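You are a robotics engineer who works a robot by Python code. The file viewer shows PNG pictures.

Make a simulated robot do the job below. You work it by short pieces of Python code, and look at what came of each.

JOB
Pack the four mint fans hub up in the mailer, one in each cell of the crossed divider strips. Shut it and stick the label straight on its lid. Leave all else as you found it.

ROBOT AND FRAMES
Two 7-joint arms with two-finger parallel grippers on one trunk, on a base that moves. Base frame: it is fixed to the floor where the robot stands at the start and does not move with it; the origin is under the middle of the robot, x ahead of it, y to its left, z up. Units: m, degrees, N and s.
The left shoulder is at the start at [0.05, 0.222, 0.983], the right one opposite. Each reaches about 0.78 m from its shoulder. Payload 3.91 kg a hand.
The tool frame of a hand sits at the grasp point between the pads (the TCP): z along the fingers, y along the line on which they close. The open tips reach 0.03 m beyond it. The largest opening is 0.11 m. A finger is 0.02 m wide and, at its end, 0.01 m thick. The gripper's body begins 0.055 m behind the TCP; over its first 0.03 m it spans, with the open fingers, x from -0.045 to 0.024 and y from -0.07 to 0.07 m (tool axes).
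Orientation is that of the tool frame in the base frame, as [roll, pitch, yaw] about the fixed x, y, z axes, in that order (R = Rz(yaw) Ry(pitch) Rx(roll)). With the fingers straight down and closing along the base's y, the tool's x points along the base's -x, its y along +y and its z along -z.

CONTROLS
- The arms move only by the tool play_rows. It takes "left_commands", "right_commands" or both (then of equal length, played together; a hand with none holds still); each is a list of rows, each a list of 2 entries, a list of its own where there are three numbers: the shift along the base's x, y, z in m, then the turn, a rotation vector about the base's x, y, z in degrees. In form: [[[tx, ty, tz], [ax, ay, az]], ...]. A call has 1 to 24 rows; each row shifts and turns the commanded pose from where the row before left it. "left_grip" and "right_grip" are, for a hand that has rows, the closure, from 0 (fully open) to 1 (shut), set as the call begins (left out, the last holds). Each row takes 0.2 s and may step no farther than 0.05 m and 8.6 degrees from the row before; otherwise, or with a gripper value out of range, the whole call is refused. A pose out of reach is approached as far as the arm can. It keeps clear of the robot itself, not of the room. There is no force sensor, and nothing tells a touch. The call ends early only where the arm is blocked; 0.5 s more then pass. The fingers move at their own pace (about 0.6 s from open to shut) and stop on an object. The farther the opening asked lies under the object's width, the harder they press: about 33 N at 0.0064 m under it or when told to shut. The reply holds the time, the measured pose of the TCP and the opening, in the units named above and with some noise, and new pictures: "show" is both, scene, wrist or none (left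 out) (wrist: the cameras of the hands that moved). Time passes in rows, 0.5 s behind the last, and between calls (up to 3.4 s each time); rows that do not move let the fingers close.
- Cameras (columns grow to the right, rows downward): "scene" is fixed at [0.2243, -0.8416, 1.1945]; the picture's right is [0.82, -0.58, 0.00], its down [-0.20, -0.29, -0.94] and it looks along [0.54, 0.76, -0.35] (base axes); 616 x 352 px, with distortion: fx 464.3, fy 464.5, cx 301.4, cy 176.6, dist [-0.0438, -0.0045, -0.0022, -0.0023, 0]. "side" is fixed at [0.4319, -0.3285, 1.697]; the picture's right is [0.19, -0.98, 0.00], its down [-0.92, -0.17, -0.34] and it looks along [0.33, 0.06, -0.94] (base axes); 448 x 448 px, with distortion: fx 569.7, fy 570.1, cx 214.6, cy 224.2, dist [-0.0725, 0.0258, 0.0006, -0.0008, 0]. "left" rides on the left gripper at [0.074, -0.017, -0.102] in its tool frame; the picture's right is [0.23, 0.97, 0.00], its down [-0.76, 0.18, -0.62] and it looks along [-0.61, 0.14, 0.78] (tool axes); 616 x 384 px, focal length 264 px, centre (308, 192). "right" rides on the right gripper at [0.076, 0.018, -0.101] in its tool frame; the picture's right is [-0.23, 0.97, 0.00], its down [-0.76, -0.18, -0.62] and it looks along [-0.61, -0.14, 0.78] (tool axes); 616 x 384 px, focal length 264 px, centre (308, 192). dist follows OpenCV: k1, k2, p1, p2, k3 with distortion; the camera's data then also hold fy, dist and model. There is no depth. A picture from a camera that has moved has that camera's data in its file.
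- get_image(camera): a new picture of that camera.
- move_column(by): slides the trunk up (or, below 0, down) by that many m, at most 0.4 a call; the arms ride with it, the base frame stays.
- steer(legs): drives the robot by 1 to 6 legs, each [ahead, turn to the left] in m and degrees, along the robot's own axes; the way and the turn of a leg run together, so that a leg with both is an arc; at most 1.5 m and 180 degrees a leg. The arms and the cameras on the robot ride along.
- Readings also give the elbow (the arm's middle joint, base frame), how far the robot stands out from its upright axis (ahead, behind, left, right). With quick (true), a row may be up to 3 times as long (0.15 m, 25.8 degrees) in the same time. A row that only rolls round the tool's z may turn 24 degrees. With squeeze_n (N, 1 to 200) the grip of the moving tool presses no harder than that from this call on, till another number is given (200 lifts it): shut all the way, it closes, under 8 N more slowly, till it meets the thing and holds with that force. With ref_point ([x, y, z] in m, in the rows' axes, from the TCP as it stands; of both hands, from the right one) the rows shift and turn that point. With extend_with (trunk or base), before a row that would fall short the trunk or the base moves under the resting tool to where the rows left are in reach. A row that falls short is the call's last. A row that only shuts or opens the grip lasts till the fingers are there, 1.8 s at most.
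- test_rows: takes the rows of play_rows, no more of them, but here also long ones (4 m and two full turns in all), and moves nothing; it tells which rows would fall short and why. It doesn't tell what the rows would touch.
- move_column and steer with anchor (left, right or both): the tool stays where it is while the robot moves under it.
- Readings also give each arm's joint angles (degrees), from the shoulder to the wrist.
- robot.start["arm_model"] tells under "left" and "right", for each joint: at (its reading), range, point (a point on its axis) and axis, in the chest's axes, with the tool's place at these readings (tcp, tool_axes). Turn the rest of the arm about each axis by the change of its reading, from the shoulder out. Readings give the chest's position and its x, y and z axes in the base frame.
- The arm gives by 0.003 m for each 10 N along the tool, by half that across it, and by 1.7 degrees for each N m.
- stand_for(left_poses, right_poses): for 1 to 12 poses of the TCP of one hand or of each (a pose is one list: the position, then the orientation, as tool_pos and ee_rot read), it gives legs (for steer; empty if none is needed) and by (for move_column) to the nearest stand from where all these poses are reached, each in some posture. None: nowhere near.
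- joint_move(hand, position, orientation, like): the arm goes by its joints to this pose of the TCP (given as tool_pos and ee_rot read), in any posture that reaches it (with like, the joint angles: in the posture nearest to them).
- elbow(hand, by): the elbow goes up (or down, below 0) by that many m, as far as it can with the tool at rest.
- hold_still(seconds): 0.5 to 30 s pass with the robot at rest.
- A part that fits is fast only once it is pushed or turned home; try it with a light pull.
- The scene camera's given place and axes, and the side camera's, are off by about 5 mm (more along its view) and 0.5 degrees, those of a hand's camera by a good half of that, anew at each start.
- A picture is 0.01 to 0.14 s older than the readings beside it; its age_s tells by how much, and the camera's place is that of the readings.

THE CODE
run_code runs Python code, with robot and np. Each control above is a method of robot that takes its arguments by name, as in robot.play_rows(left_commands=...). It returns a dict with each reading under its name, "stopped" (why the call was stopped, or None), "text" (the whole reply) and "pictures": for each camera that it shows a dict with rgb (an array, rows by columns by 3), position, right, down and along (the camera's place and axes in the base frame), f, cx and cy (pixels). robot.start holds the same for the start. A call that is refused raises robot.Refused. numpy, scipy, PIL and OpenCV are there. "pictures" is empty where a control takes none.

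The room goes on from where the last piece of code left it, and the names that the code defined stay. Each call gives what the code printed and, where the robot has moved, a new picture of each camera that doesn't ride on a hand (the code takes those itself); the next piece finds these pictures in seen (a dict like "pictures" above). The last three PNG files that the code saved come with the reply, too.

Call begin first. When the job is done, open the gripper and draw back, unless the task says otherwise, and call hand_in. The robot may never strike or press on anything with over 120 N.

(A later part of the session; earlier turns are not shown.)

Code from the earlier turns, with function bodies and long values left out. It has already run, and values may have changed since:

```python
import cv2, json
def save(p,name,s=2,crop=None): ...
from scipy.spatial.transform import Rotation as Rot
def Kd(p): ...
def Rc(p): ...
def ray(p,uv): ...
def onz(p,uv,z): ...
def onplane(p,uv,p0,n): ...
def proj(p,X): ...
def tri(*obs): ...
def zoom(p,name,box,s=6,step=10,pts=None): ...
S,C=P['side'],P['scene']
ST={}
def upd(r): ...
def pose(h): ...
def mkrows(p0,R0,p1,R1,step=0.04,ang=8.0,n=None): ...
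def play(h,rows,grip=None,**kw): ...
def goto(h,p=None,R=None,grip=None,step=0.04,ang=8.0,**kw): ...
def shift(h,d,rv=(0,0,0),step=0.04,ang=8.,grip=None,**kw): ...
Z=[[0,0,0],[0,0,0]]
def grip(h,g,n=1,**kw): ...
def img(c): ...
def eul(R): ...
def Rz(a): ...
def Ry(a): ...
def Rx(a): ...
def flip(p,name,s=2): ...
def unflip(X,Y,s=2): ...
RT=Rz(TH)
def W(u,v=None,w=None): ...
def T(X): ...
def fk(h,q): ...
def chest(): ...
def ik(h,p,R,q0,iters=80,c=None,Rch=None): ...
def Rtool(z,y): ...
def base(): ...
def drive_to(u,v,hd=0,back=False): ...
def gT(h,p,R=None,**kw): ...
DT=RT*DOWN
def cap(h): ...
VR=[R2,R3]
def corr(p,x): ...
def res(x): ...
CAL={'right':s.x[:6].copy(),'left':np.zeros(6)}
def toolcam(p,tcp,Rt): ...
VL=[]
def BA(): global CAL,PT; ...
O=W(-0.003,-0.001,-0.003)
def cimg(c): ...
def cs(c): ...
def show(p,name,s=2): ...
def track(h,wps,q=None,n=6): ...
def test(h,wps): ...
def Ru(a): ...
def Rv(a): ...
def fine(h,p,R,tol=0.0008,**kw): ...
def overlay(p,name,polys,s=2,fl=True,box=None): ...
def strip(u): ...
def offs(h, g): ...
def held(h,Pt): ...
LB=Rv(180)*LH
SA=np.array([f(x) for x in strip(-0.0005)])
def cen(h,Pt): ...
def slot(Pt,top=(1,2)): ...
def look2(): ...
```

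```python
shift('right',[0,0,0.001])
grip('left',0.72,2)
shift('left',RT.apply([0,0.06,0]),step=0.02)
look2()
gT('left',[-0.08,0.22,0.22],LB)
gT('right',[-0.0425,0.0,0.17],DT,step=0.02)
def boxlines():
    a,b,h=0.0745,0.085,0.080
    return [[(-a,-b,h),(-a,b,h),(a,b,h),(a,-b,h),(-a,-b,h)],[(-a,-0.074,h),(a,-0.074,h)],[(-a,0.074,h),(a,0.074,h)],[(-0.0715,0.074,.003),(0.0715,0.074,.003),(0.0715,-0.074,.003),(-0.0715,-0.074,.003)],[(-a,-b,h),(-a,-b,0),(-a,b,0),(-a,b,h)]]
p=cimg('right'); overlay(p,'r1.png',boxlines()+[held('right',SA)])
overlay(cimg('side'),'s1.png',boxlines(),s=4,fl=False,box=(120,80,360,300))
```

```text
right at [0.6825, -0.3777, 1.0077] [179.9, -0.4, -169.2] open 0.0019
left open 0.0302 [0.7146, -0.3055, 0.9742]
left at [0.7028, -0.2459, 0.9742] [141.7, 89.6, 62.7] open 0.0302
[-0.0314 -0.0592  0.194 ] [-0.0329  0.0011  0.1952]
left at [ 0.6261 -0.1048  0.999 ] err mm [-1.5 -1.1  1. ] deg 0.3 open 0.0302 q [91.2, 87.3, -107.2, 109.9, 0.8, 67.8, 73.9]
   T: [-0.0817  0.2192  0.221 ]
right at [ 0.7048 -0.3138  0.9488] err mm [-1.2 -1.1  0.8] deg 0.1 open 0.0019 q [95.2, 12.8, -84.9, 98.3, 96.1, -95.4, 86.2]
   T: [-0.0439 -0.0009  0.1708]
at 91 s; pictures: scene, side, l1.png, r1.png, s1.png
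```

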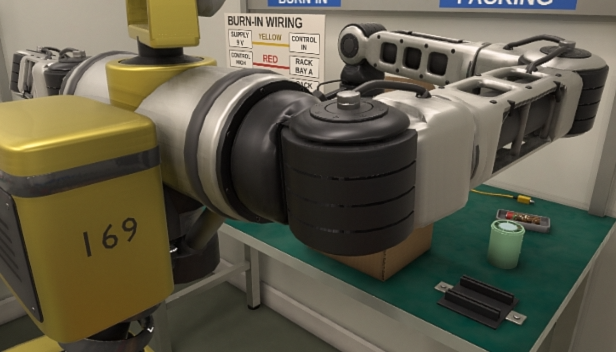

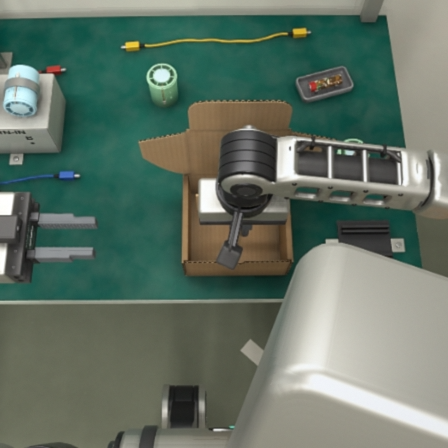

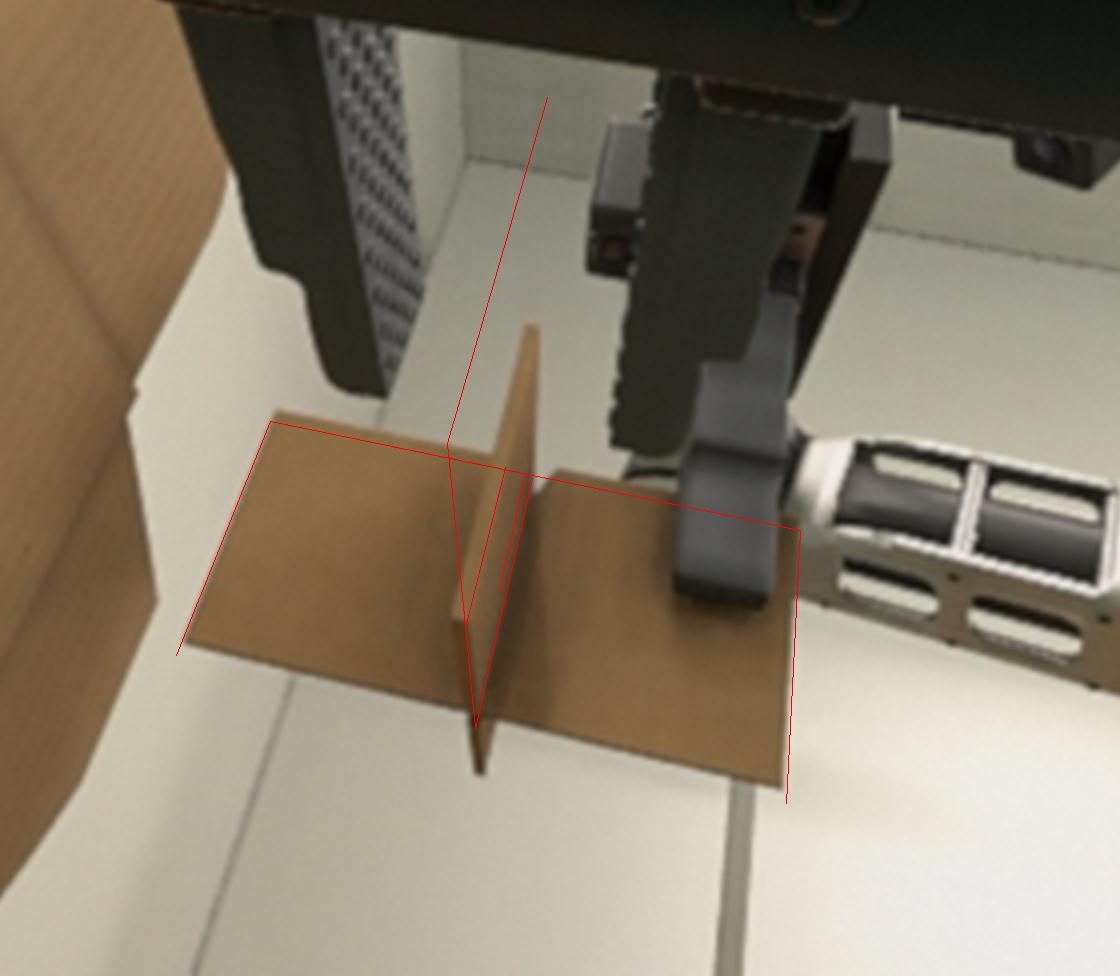

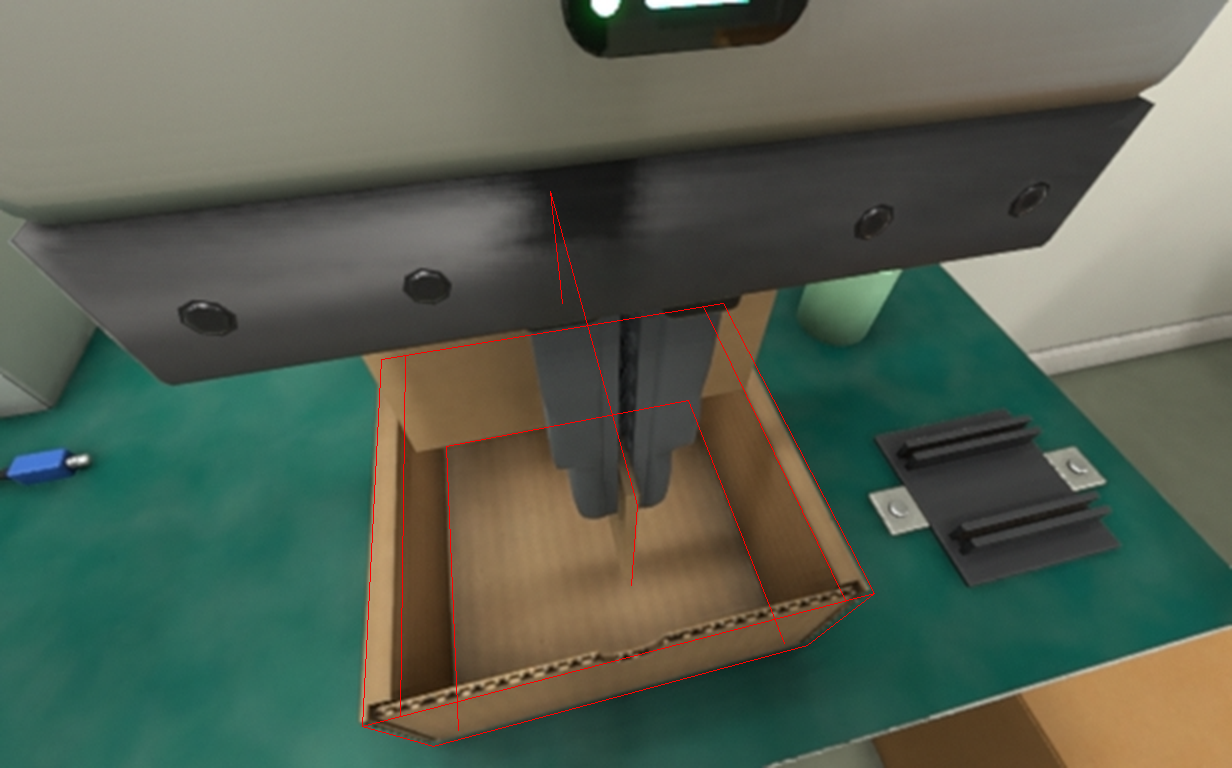

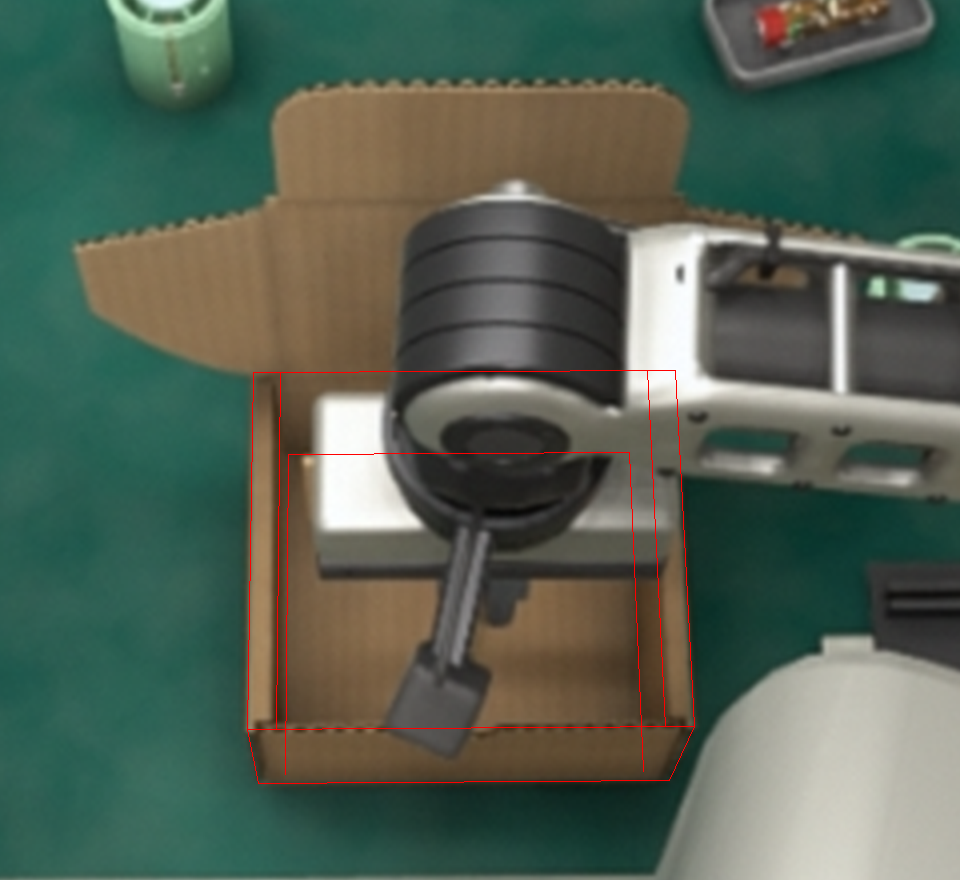

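```python
gT('right',[-0.0425,0.0,0.10],DT,step=0.02)
gT('right',[-0.0425,0.0,0.0675],DT,step=0.008)
p=cimg('right'); overlay(p,'r1.png',boxlines()+[held('right',SA)])
grip('right',0.8,2)
shift('right',[0,0,0.06],step=0.015)
gT('right',[-0.06,0.0,0.17],DT,grip=0)
p=cimg('right'); overlay(p,'r2.png',boxlines()+[[(0.004,-0.0625,0.058),(0.004,0.0625,0.058)],[(-0.0585,0,0.058),(0.0665,0,0.058)]])
```

```text
right at [ 0.7063 -0.3125  0.8774] err mm [ 0.3  0.2 -0.6] deg 0.5 open 0.0019 q [89.0, 13.0, -91.8, 99.1, 88.6, -87.8, 85.9]
   T: [-0.0422  0.0001  0.0994]
right at [ 0.7073 -0.3121  0.8449] err mm [ 1.3  0.6 -0.6] deg 0.2 open 0.0019 q [85.8, 12.5, -94.2, 98.1, 85.3, -85.5, 86.1]
   T: [-0.0411  0.0003  0.0669]
right open 0.0218 [0.7059, -0.3123, 0.8448]
right at [0.7052, -0.3122, 0.9057] [180.0, -0.1, -169.3] open 0.0218
right at [ 0.6901 -0.3163  0.9474] err mm [ 1.3 -0.3 -0.6] deg 0.2 open 0.1094 q [94.7, 13.1, -84.5, 102.0, 95.8, -95.4, 89.3]
   T: [-0.0588 -0.0005  0.1694]
at 97 s; pictures: scene, side, r1.png, r2.png
```

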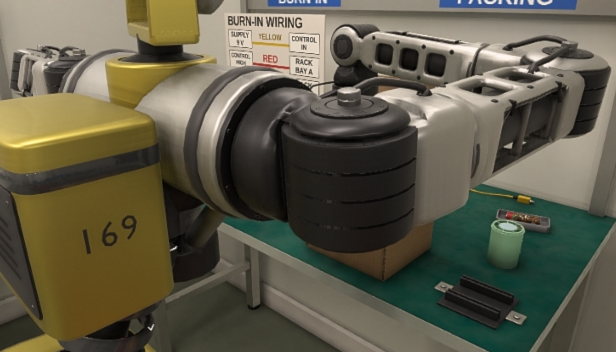

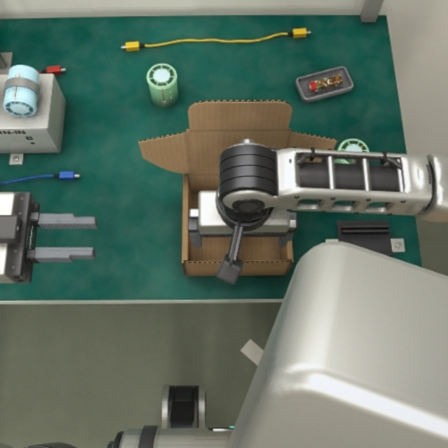

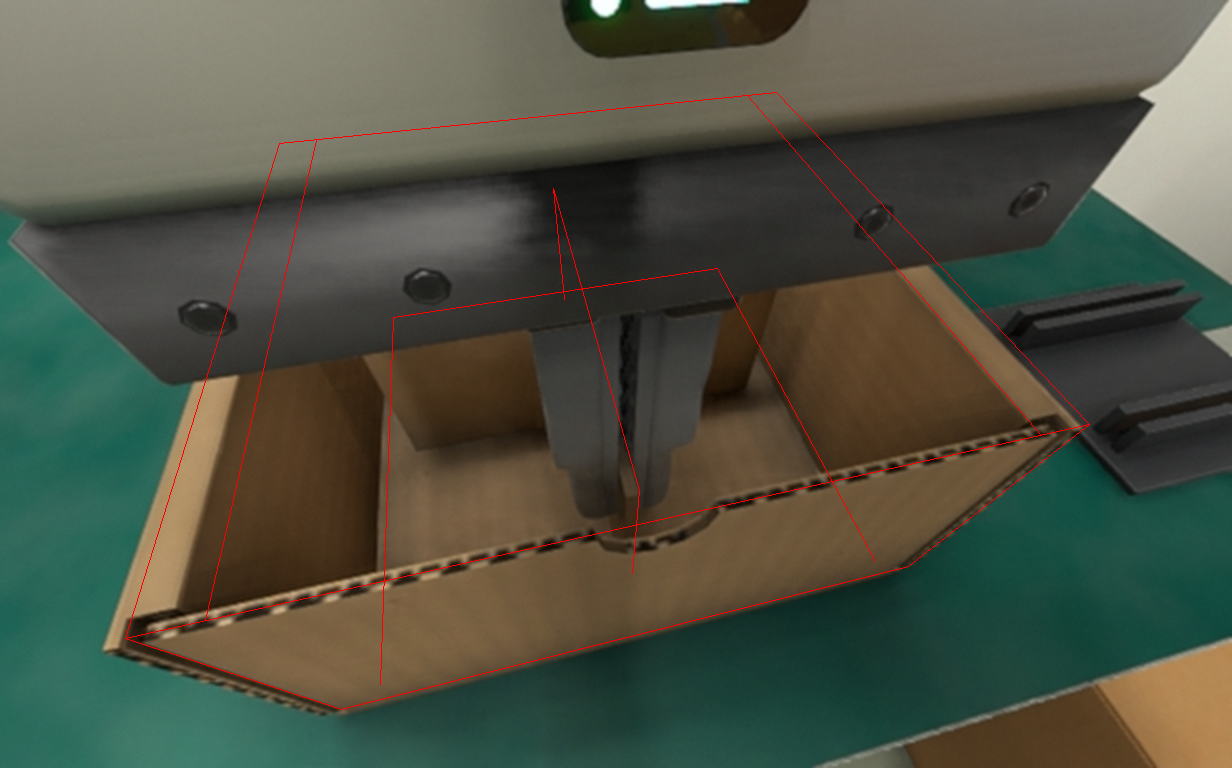

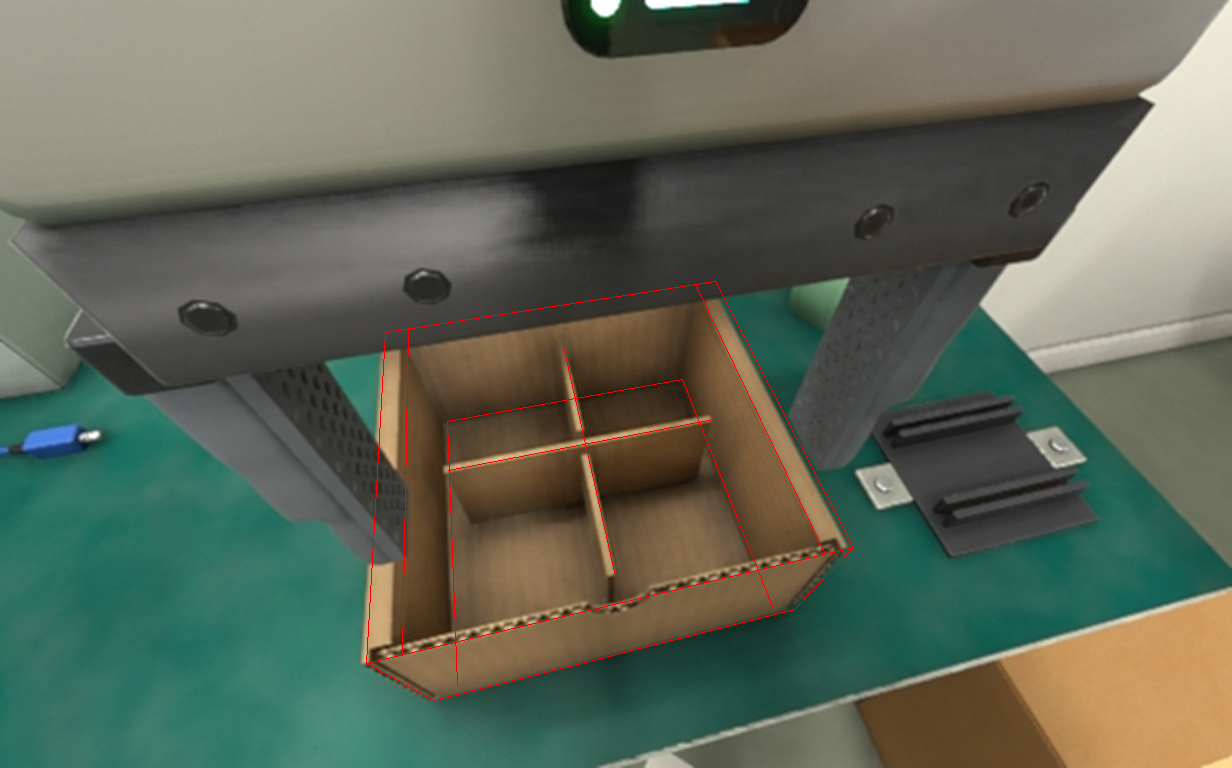

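```python
gT('right',[-0.04,-0.23,0.18],DT)
gT('right',[0.05,-0.23,0.16],Rz(20)*DT)
p1=cimg('right')
gT('right',[0.105,-0.215,0.14],Rz(20)*DT)
p2=cimg('right')
def circ(c,r,w,n=40): return [(c[0]+r*np.cos(t),c[1]+r*np.sin(t),w) for t in np.linspace(0,2*np.pi,n+1)]
def hubpx(p,guess,rad=0.02):
    # centroid of white hub near guess
    uv=proj(p,[W(x) for x in circ(guess,rad,guess[2])]).astype(np.int32)
    m=np.zeros(p['rgb'].shape[:2],np.uint8); cv2.fillPoly(m,[uv],1)
    im=p['rgb'].astype(float); b=im[...,2]; th=0.88*np.percentile(b[m>0],90)
    mk=((b>th)&(m>0)&(b>0.9*im[...,1])).astype(np.uint8)
    n,lab,st,ce=cv2.connectedComponentsWithStats(mk); k=1+np.argmax(st[1:,4])
    ys,xs=np.nonzero(lab==k)
    P3=np.array([T(onz(p,(x,y),O[2]+guess[2])) for x,y in zip(xs,ys)])
    hull=cv2.convexHull(P3[:,:2].astype(np.float32)); M=cv2.moments(hull*1000)
    c=np.array([M['m10']/M['m00'],M['m01']/M['m00']])/1000
    return proj(p,W([c[0],c[1],guess[2]])),c,np.sqrt(M['m00']/np.pi)/1000
g=[0.1187,-0.1978,0.065]
obs=[]
for p in [p1,p2,corr(VR[2],CAL['right']),corr(S,CAL['side']),corr(C,CAL['scene'])]:
    uv,c,r=hubpx(p,g); print(uv,c,r); obs.append((p,uv))
X,e=tri(*obs); F1=T(X); print(F1,e)
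overlay(p2,'r1.png',[circ(F1,0.026,F1[2]),circ(F1,0.025,0)],s=4,box=(180,120,460,384))
overlay(corr(VR[2],CAL['right']),'r2.png',[circ(F1,0.026,F1[2]),circ(F1,0.025,0)],s=5,box=(0,230,200,384))
```

```text
right at [ 0.7501 -0.5386  0.9597] err mm [-1.9 -0.5  1.7] deg 0.2 open 0.1094 q [93.9, 55.2, -81.0, 116.7, 97.5, -99.8, 62.2]
   T: [-0.0419 -0.2302  0.1817]
right at [ 0.8395 -0.521   0.9372] err mm [-0.8  0.  -0.8] deg 0.4 open 0.1094 q [93.2, 44.4, -86.2, 93.8, 92.5, -96.3, 29.8]
   T: [ 0.0492 -0.2298  0.1592]
right at [ 0.894  -0.4962  0.9174] err mm [ 2.5 -0.3 -0.6] deg 0.5 open 0.1094 q [90.8, 34.6, -86.4, 76.2, 90.0, -94.1, 21.9]
   T: [ 0.1074 -0.2158  0.1394]
[334.3993 183.2655] [ 0.1186 -0.1976] 0.013205788346355704
[330.1977 131.4111] [ 0.1193 -0.1975] 0.01359386843081223
[563.6995  69.4505] [ 0.1218 -0.2   ] 0.013545174173236002
[353.5335 151.7025] [ 0.1187 -0.1985] 0.012647939591125461
[507.3828 226.0115] [ 0.1184 -0.1977] 0.012113008567901831
[ 0.1184 -0.1981  0.0663] [0.0006927995661198109, 0.0004197860225613158, 0.001980583685300064, 0.0003742280972911189, 0.0011933174937725527]
at 101 s; pictures: scene, side, r1.png, r2.png
```

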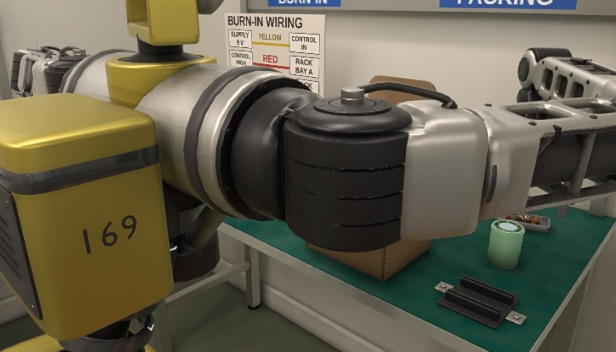

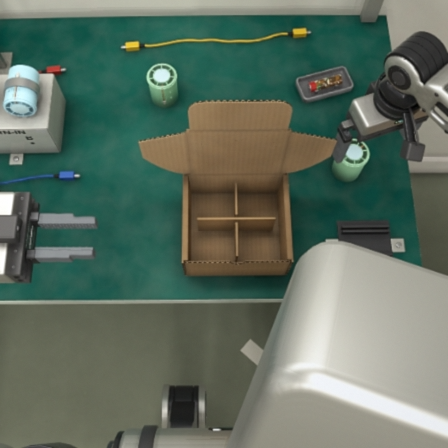

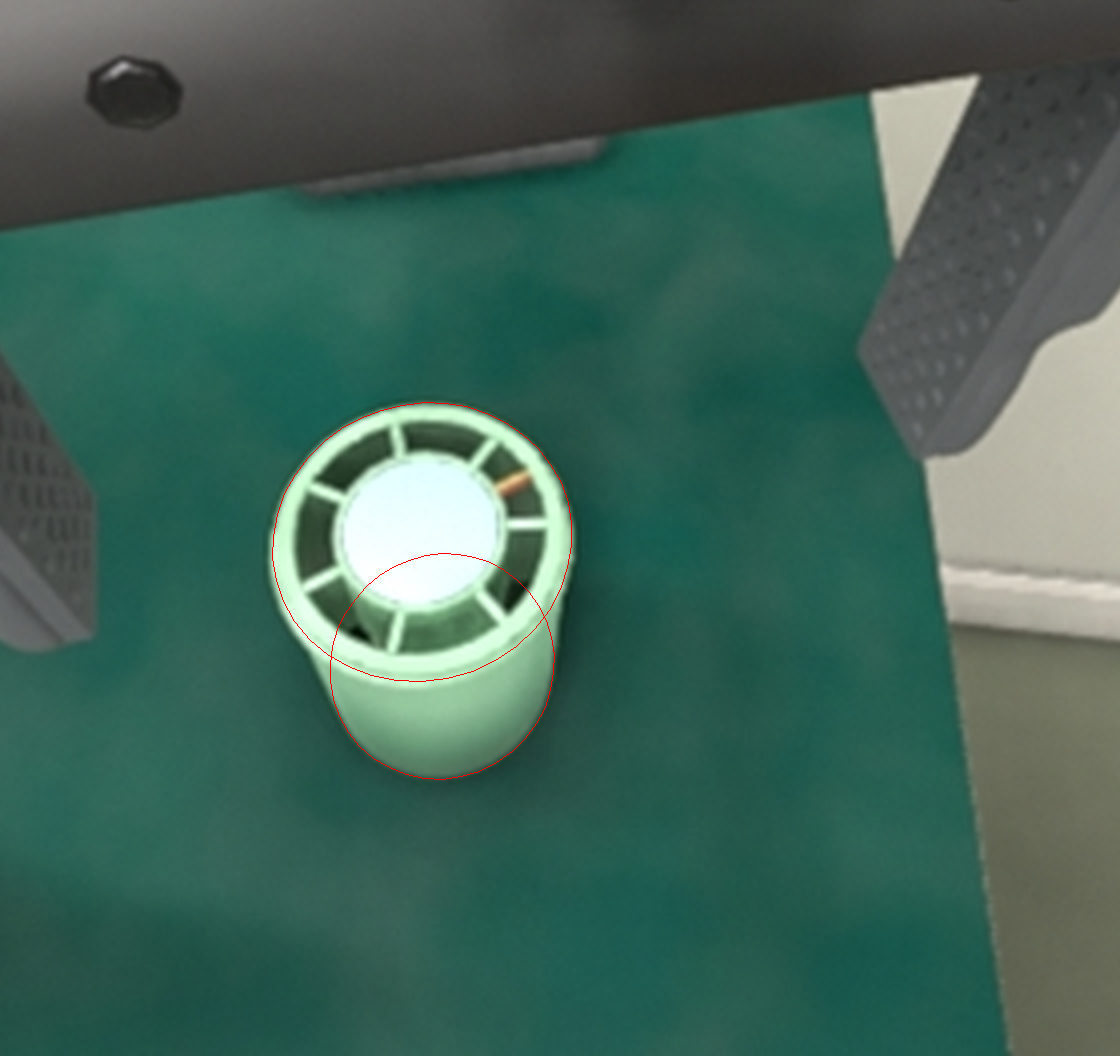

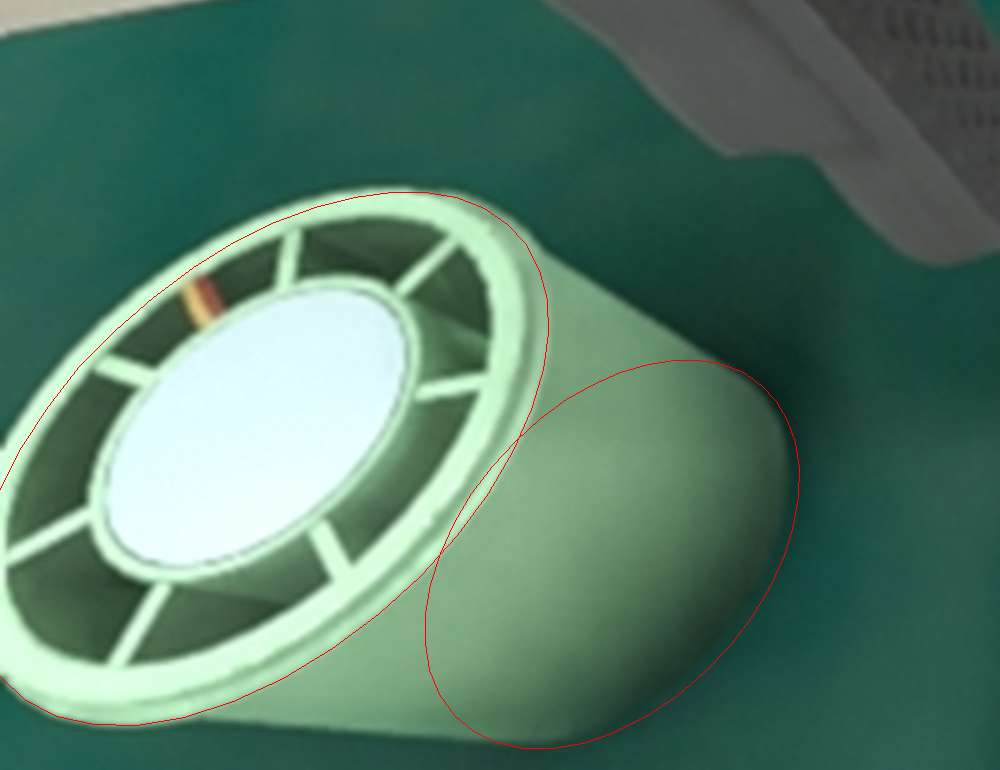

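```python
print('wheel L',T(onz(VL[2],unflip(290,710),0.08)),T(onz(VR[5],unflip(290,535),0.08)), 'knee',T(tri((VL[2],unflip(400,620)),(VR[5],unflip(355,405)))[0]))
print('knee R',T(tri((VR[2],unflip(905,690)),(VR[5],unflip(335,630)))[0]))
TILT=12
def fanpose(c,top,yaw,depth=0.011,tilt=TILT):
    R=Rz(yaw)*Rv(-tilt)*DT
    z=RT.inv().apply(R.apply([0,0,1]))
    return np.array([c[0],c[1],top-depth])-0.03*z,R
pp,R=fanpose(F1,0.066,90)
print(pp,RT.inv().apply(R.apply([0,0,1])))
gT('right',pp+[0,-0.01,0.05],R,grip=0.33)
gT('right',pp+[0,0,0.02],R)
gT('right',pp,R,step=0.01)
p=cimg('right'); overlay(p,'r1.png',[circ(F1,0.026,0.066)])
overlay(cimg('scene'),'s1.png',[circ(F1,0.026,0.066)],s=8,fl=False,box=(460,180,560,290))
```

```text
wheel L [-0.5381  0.1597 -0.698 ] [-0.5262  0.1735 -0.698 ] knee [-0.2477  0.0974 -0.2801]
knee R [-0.2737 -0.1387 -0.3243]
[ 0.1184 -0.2043  0.0843] [-0.      0.2079 -0.9781]
right at [ 0.9048 -0.4927  0.9121] err mm [ 0.2  0.  -0.2] deg 0.7 open 0.0734 q [86.9, 37.3, -81.3, 73.1, 95.5, -88.4, -54.7]
   T: [ 0.1187 -0.2144  0.1341]
right at [ 0.9001 -0.4811  0.8823] err mm [-2.6  1.8 -0. ] deg 0.5 open 0.0734 q [83.9, 36.1, -82.1, 73.4, 93.5, -85.6, -52.9]
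   T: [ 0.1162 -0.2021  0.1043]
right at [ 0.9052 -0.4841  0.8626] err mm [ 2.5 -1.2  0.3] deg 0.3 open 0.0734 q [81.9, 35.5, -82.3, 71.7, 92.6, -84.0, -54.9]
   T: [ 0.1207 -0.206   0.0846]
at 105 s; pictures: scene, side, r1.png, s1.png
```

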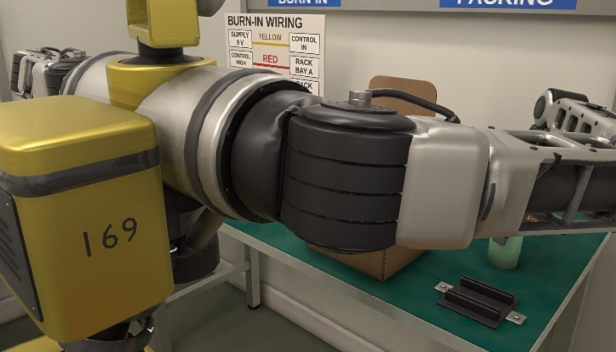

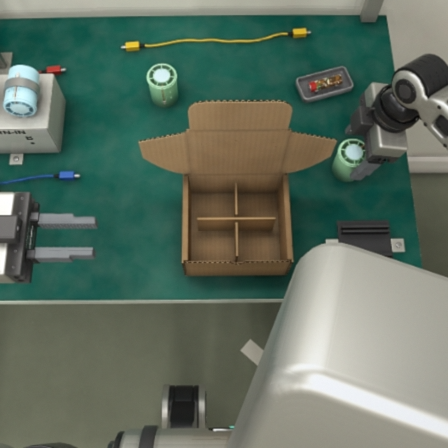

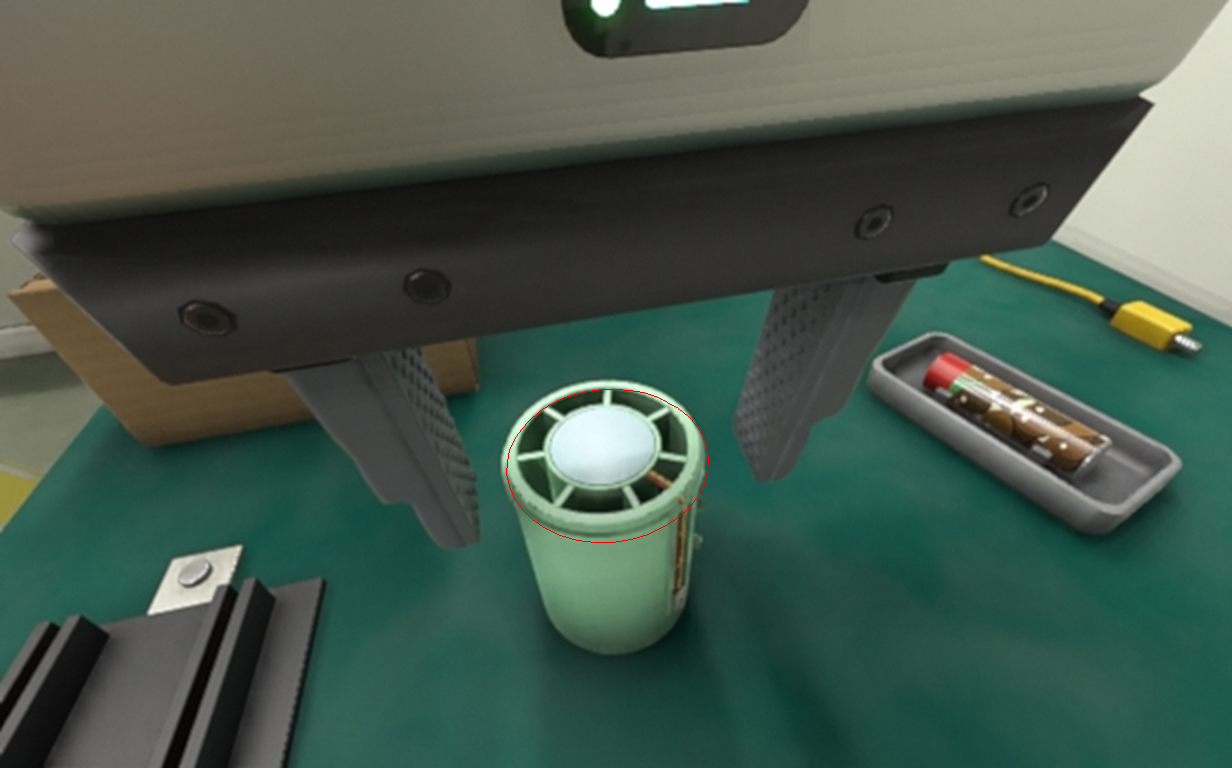

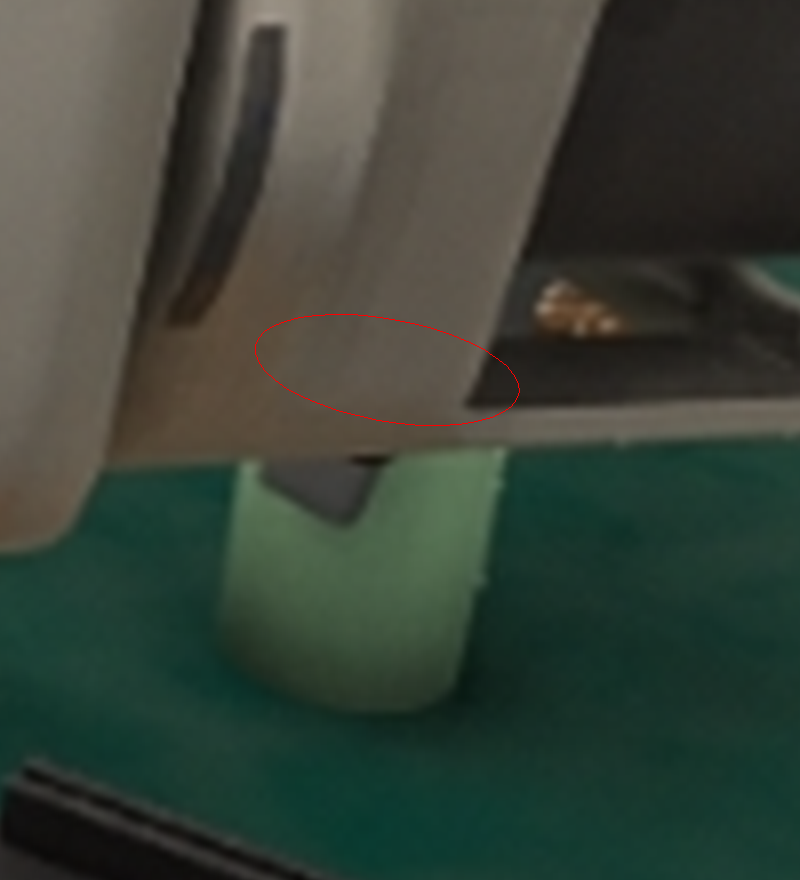

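```python
CMD={}
def resync(n=3):
    acc={'left':[],'right':[]}
    for i in range(n):
        upd(robot.hold_still(seconds=0.5))
        for h in acc: acc[h].append(pose(h))
    for h in acc:
        CMD[h]=(np.mean([a[0] for a in acc[h]],0),Rot.concatenate([a[1] for a in acc[h]]).mean())
    return acc
def rep(h,p=None,R=None):
    p1,R1=pose(h); p0,R0=CMD[h]
    print(h,'T',T(p1),'err mm',np.round(RT.inv().apply(p1-p0)*1000,1),'deg',np.round(RT.inv().apply((R1*R0.inv()).as_rotvec(degrees=True)),1),'open',ST[h+'_opening'],'q',np.round(ST[h+'_joint angles']).astype(int))
def wrows(h,wps,step=0.04,ang=8.):
    p0,R0=CMD[h]; rows=[]
    for w in wps:
        p=p0 if w[0] is None else W(w[0]); R=R0 if w[1] is None else w[1]
        rows+=mkrows(p0,R0,p,R,step,ang); p0,R0=p,R
    return rows,(p0,R0)
def mv(h,p=None,R=None,grip=None,step=0.04,ang=8.,settle=1,wps=None,**kw):
    rows,end=wrows(h,wps if wps is not None else [(p,R)],step,ang)
    r=play(h,rows+[Z]*settle,grip,**kw); CMD[h]=end; rep(h)
    if r.get('stopped') or 'short' in r['text']:
        print(r['text']); resync(1); raise RuntimeError('stopped')
    return r
def cT(h): return T(CMD[h][0])
def rel(h,d,R=None,**kw): return mv(h,cT(h)+np.array(d),R,**kw)
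acc=resync(4); print([T(a[0]) for a in acc['right']])
mv('right',pp+[0,0.001,0],R)
grip('right',1.0,2,squeeze_n=25)
p=cimg('right'); flip(p,'r1.png')
rel('right',[0,0,0.05],step=0.015)
p=cimg('right'); flip(p,'r2.png')
```

```text
[array([ 0.1206, -0.2062,  0.0846]), array([ 0.1206, -0.2063,  0.0847]), array([ 0.1206, -0.2063,  0.0847]), array([ 0.1206, -0.2062,  0.0847])]
right T [ 0.1177 -0.2018  0.0836] err mm [-0.7  1.6 -0.7] deg [ 0.2 -0.3  0.2] open 0.0734 q [ 82  36 -82  73  92 -83 -54]
right open 0.0512 [0.9015, -0.4806, 0.8616]
right T [ 0.1174 -0.2036  0.1334] err mm [-1.1 -0.3 -0.9] deg [ 0.2 -0.3  0.1] open 0.0512 q [ 86  36 -80  74  94 -89 -53]
at 110 s; pictures: scene, side, r1.png, r2.png
```

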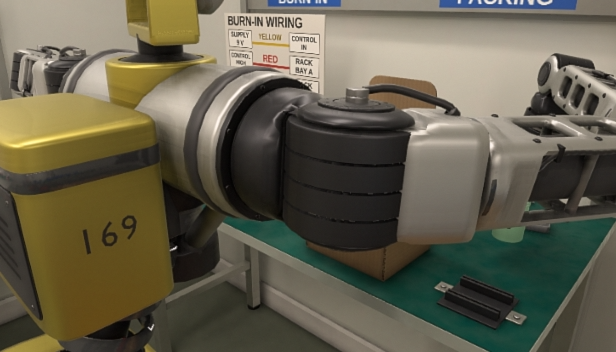

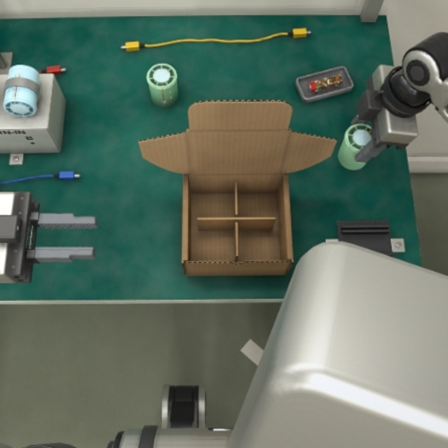

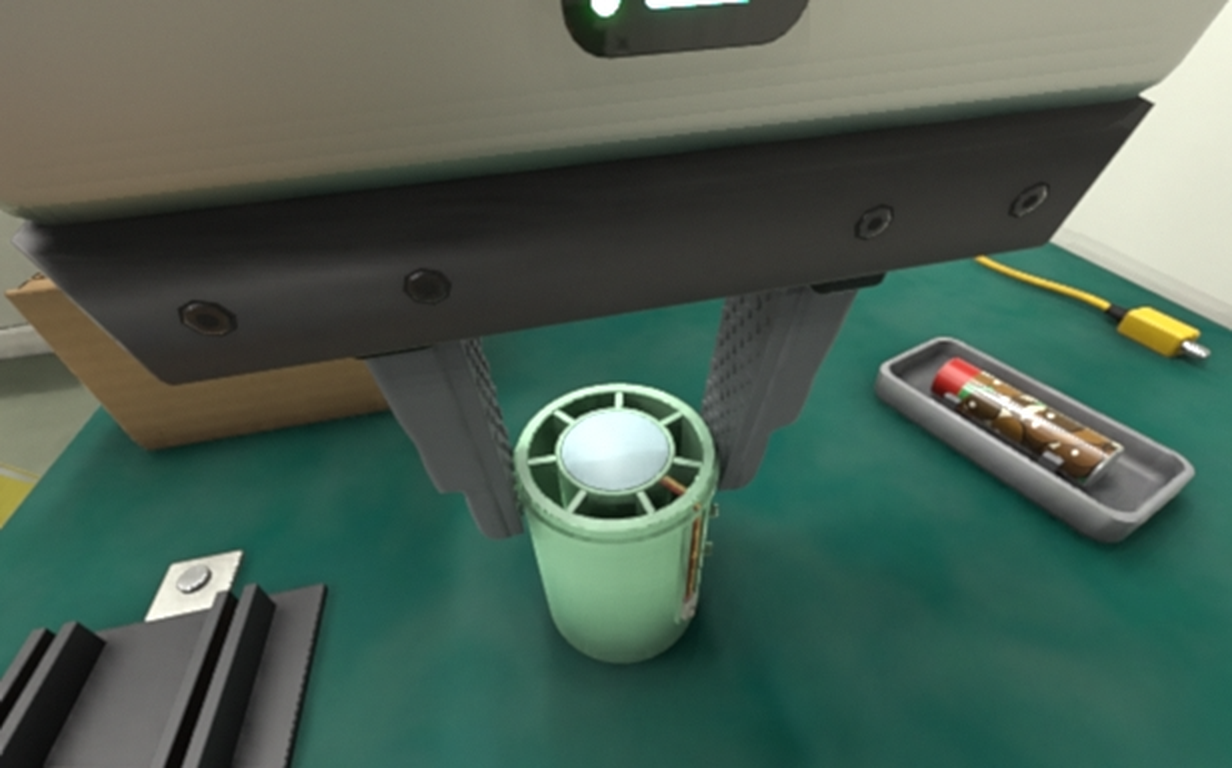

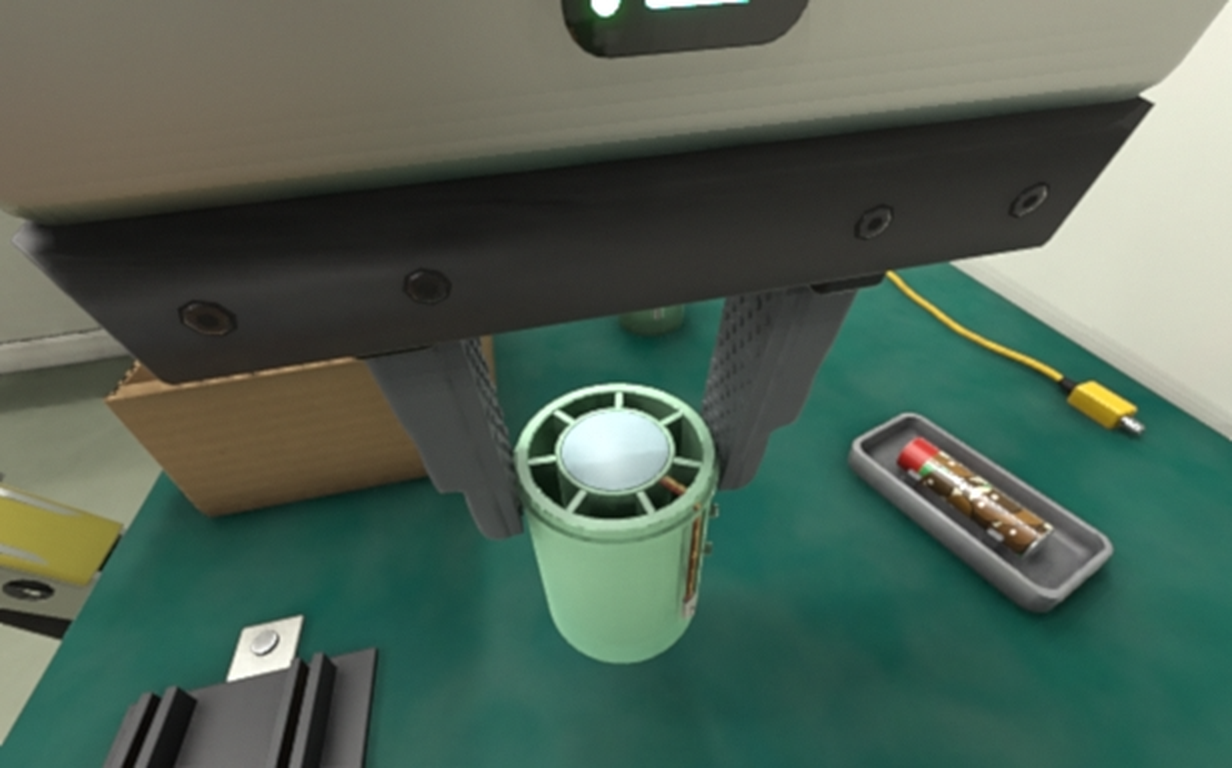

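```python
mv('right',wps=[([0.11,-0.24,0.2],None),([-0.04,-0.22,0.22],None)])
R0f=Rv(-TILT)*DT
mv('right',[-0.07,-0.05,0.33],R0f)
mv('right',[-0.07,0.06,0.34],Rz(0)*R0f)
p=cimg('left'); flip(p,'l1.png')
```

```text
right T [-0.0387 -0.2198  0.2201] err mm [1.3 0.2 0.1] deg [ 0.1 -0.3  0.2] open 0.0512 q [ 92  58 -73 114 106 -96 -31]
right T [-0.0695 -0.0498  0.329 ] err mm [ 0.5  0.2 -1. ] deg [-0.1 -0.1 -0.2] open 0.0512 q [ 120   21  -80  105  110 -101   87]
right T [-0.0702  0.0593  0.3406] err mm [-0.2 -0.7  0.6] deg [-0.1 -0.2 -0.1] open 0.0512 q [ 122    1  -81   86  110 -100   88]
at 116 s; pictures: scene, side, l1.png
```

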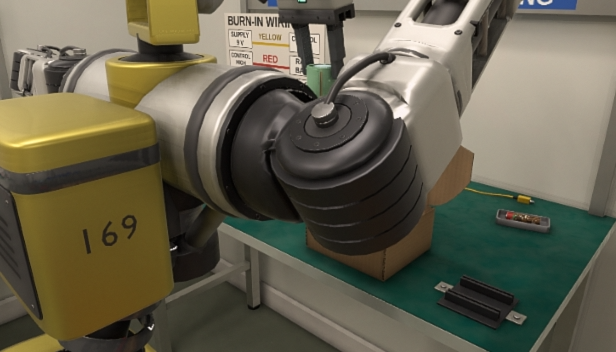

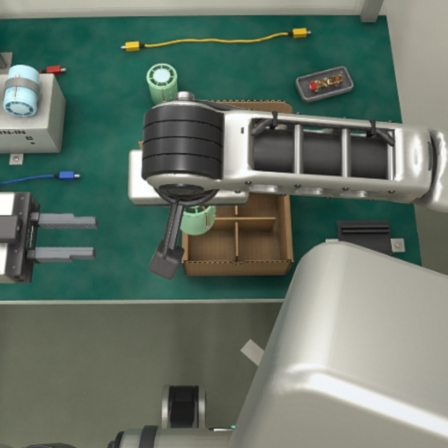

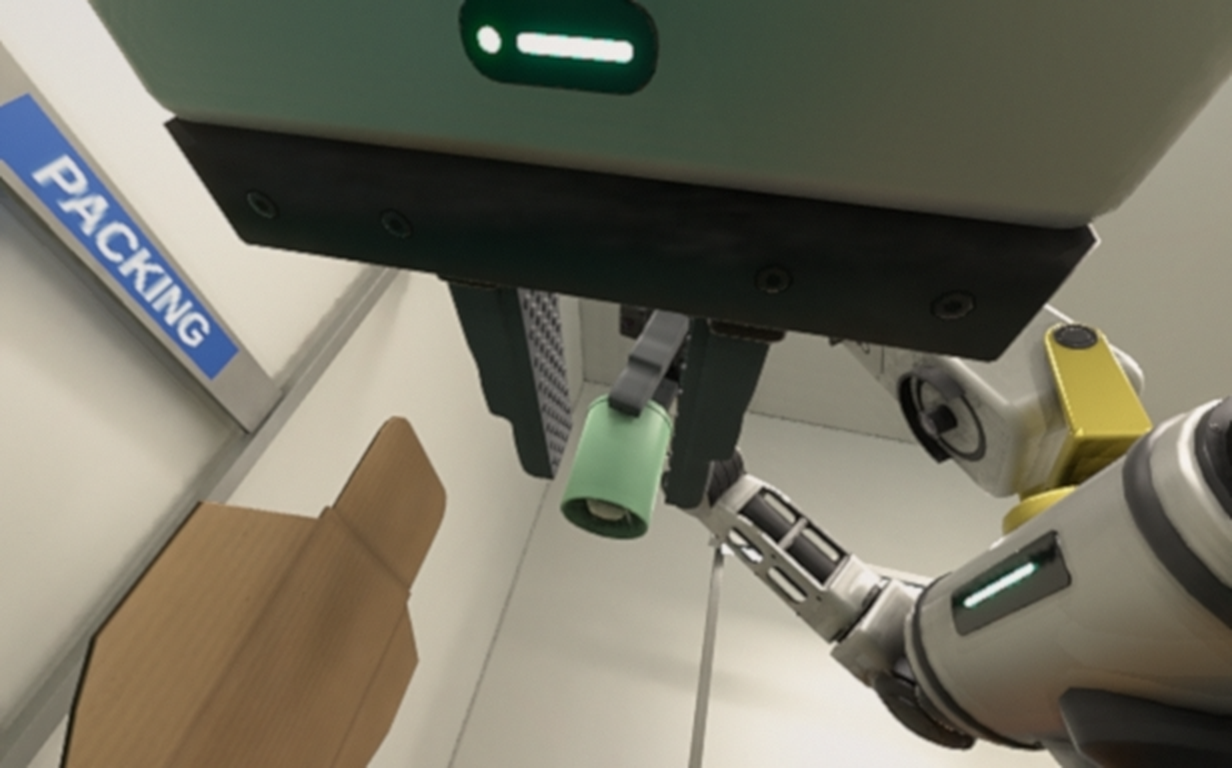

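```python
overlay(p,'l1.png',[],s=10,box=(265,170,355,280))
cell={'RR':(0.036,-0.0325),'RL':(0.036,0.0335),'FR':(-0.028,-0.0325),'FL':(-0.028,0.0335)}
def crosslines(): return [[(0.004,-0.0625,0.058),(0.004,0.0625,0.058)],[(-0.0585,0,0.058),(0.0665,0,0.058)]]
pc,Rc_=fanpose(cell['RR'],0.069,0); print(pc)
mv('right',wps=[([-0.03,-0.03,0.2],Rc_),(pc+[-0.01,0,0.095],Rc_)])
mv('right',pc+[0,0,0.085],Rc_)
p=cimg('right'); 
uv,c,r=hubpx(p,[*cell['RR'],0.069+0.085]); print('hub',c,r)
overlay(p,'r1.png',crosslines()+[circ(cell['RR'],0.026,0.069+0.085),circ(cell['RR'],0.025,0.003+0.085)])
overlay(cimg('side'),'s1.png',boxlines(),s=4,fl=False,box=(120,80,360,300))
```

```text
[ 0.0298 -0.0325  0.0873]
right T [ 0.0194 -0.0333  0.1833] err mm [-0.4 -0.8  1. ] deg [-0.1 -0.2 -0.1] open 0.0512 q [105  18 -96  98  92 -85  79]
right T [ 0.0296 -0.0341  0.1717] err mm [-0.2 -1.6 -0.6] deg [-0.1 -0.1 -0.1] open 0.0512 q [104  17 -97  96  91 -84  78]
hub [ 0.038 -0.034] 0.012473423783134993
at 119 s; pictures: scene, side, l1.png, r1.png, s1.png
```

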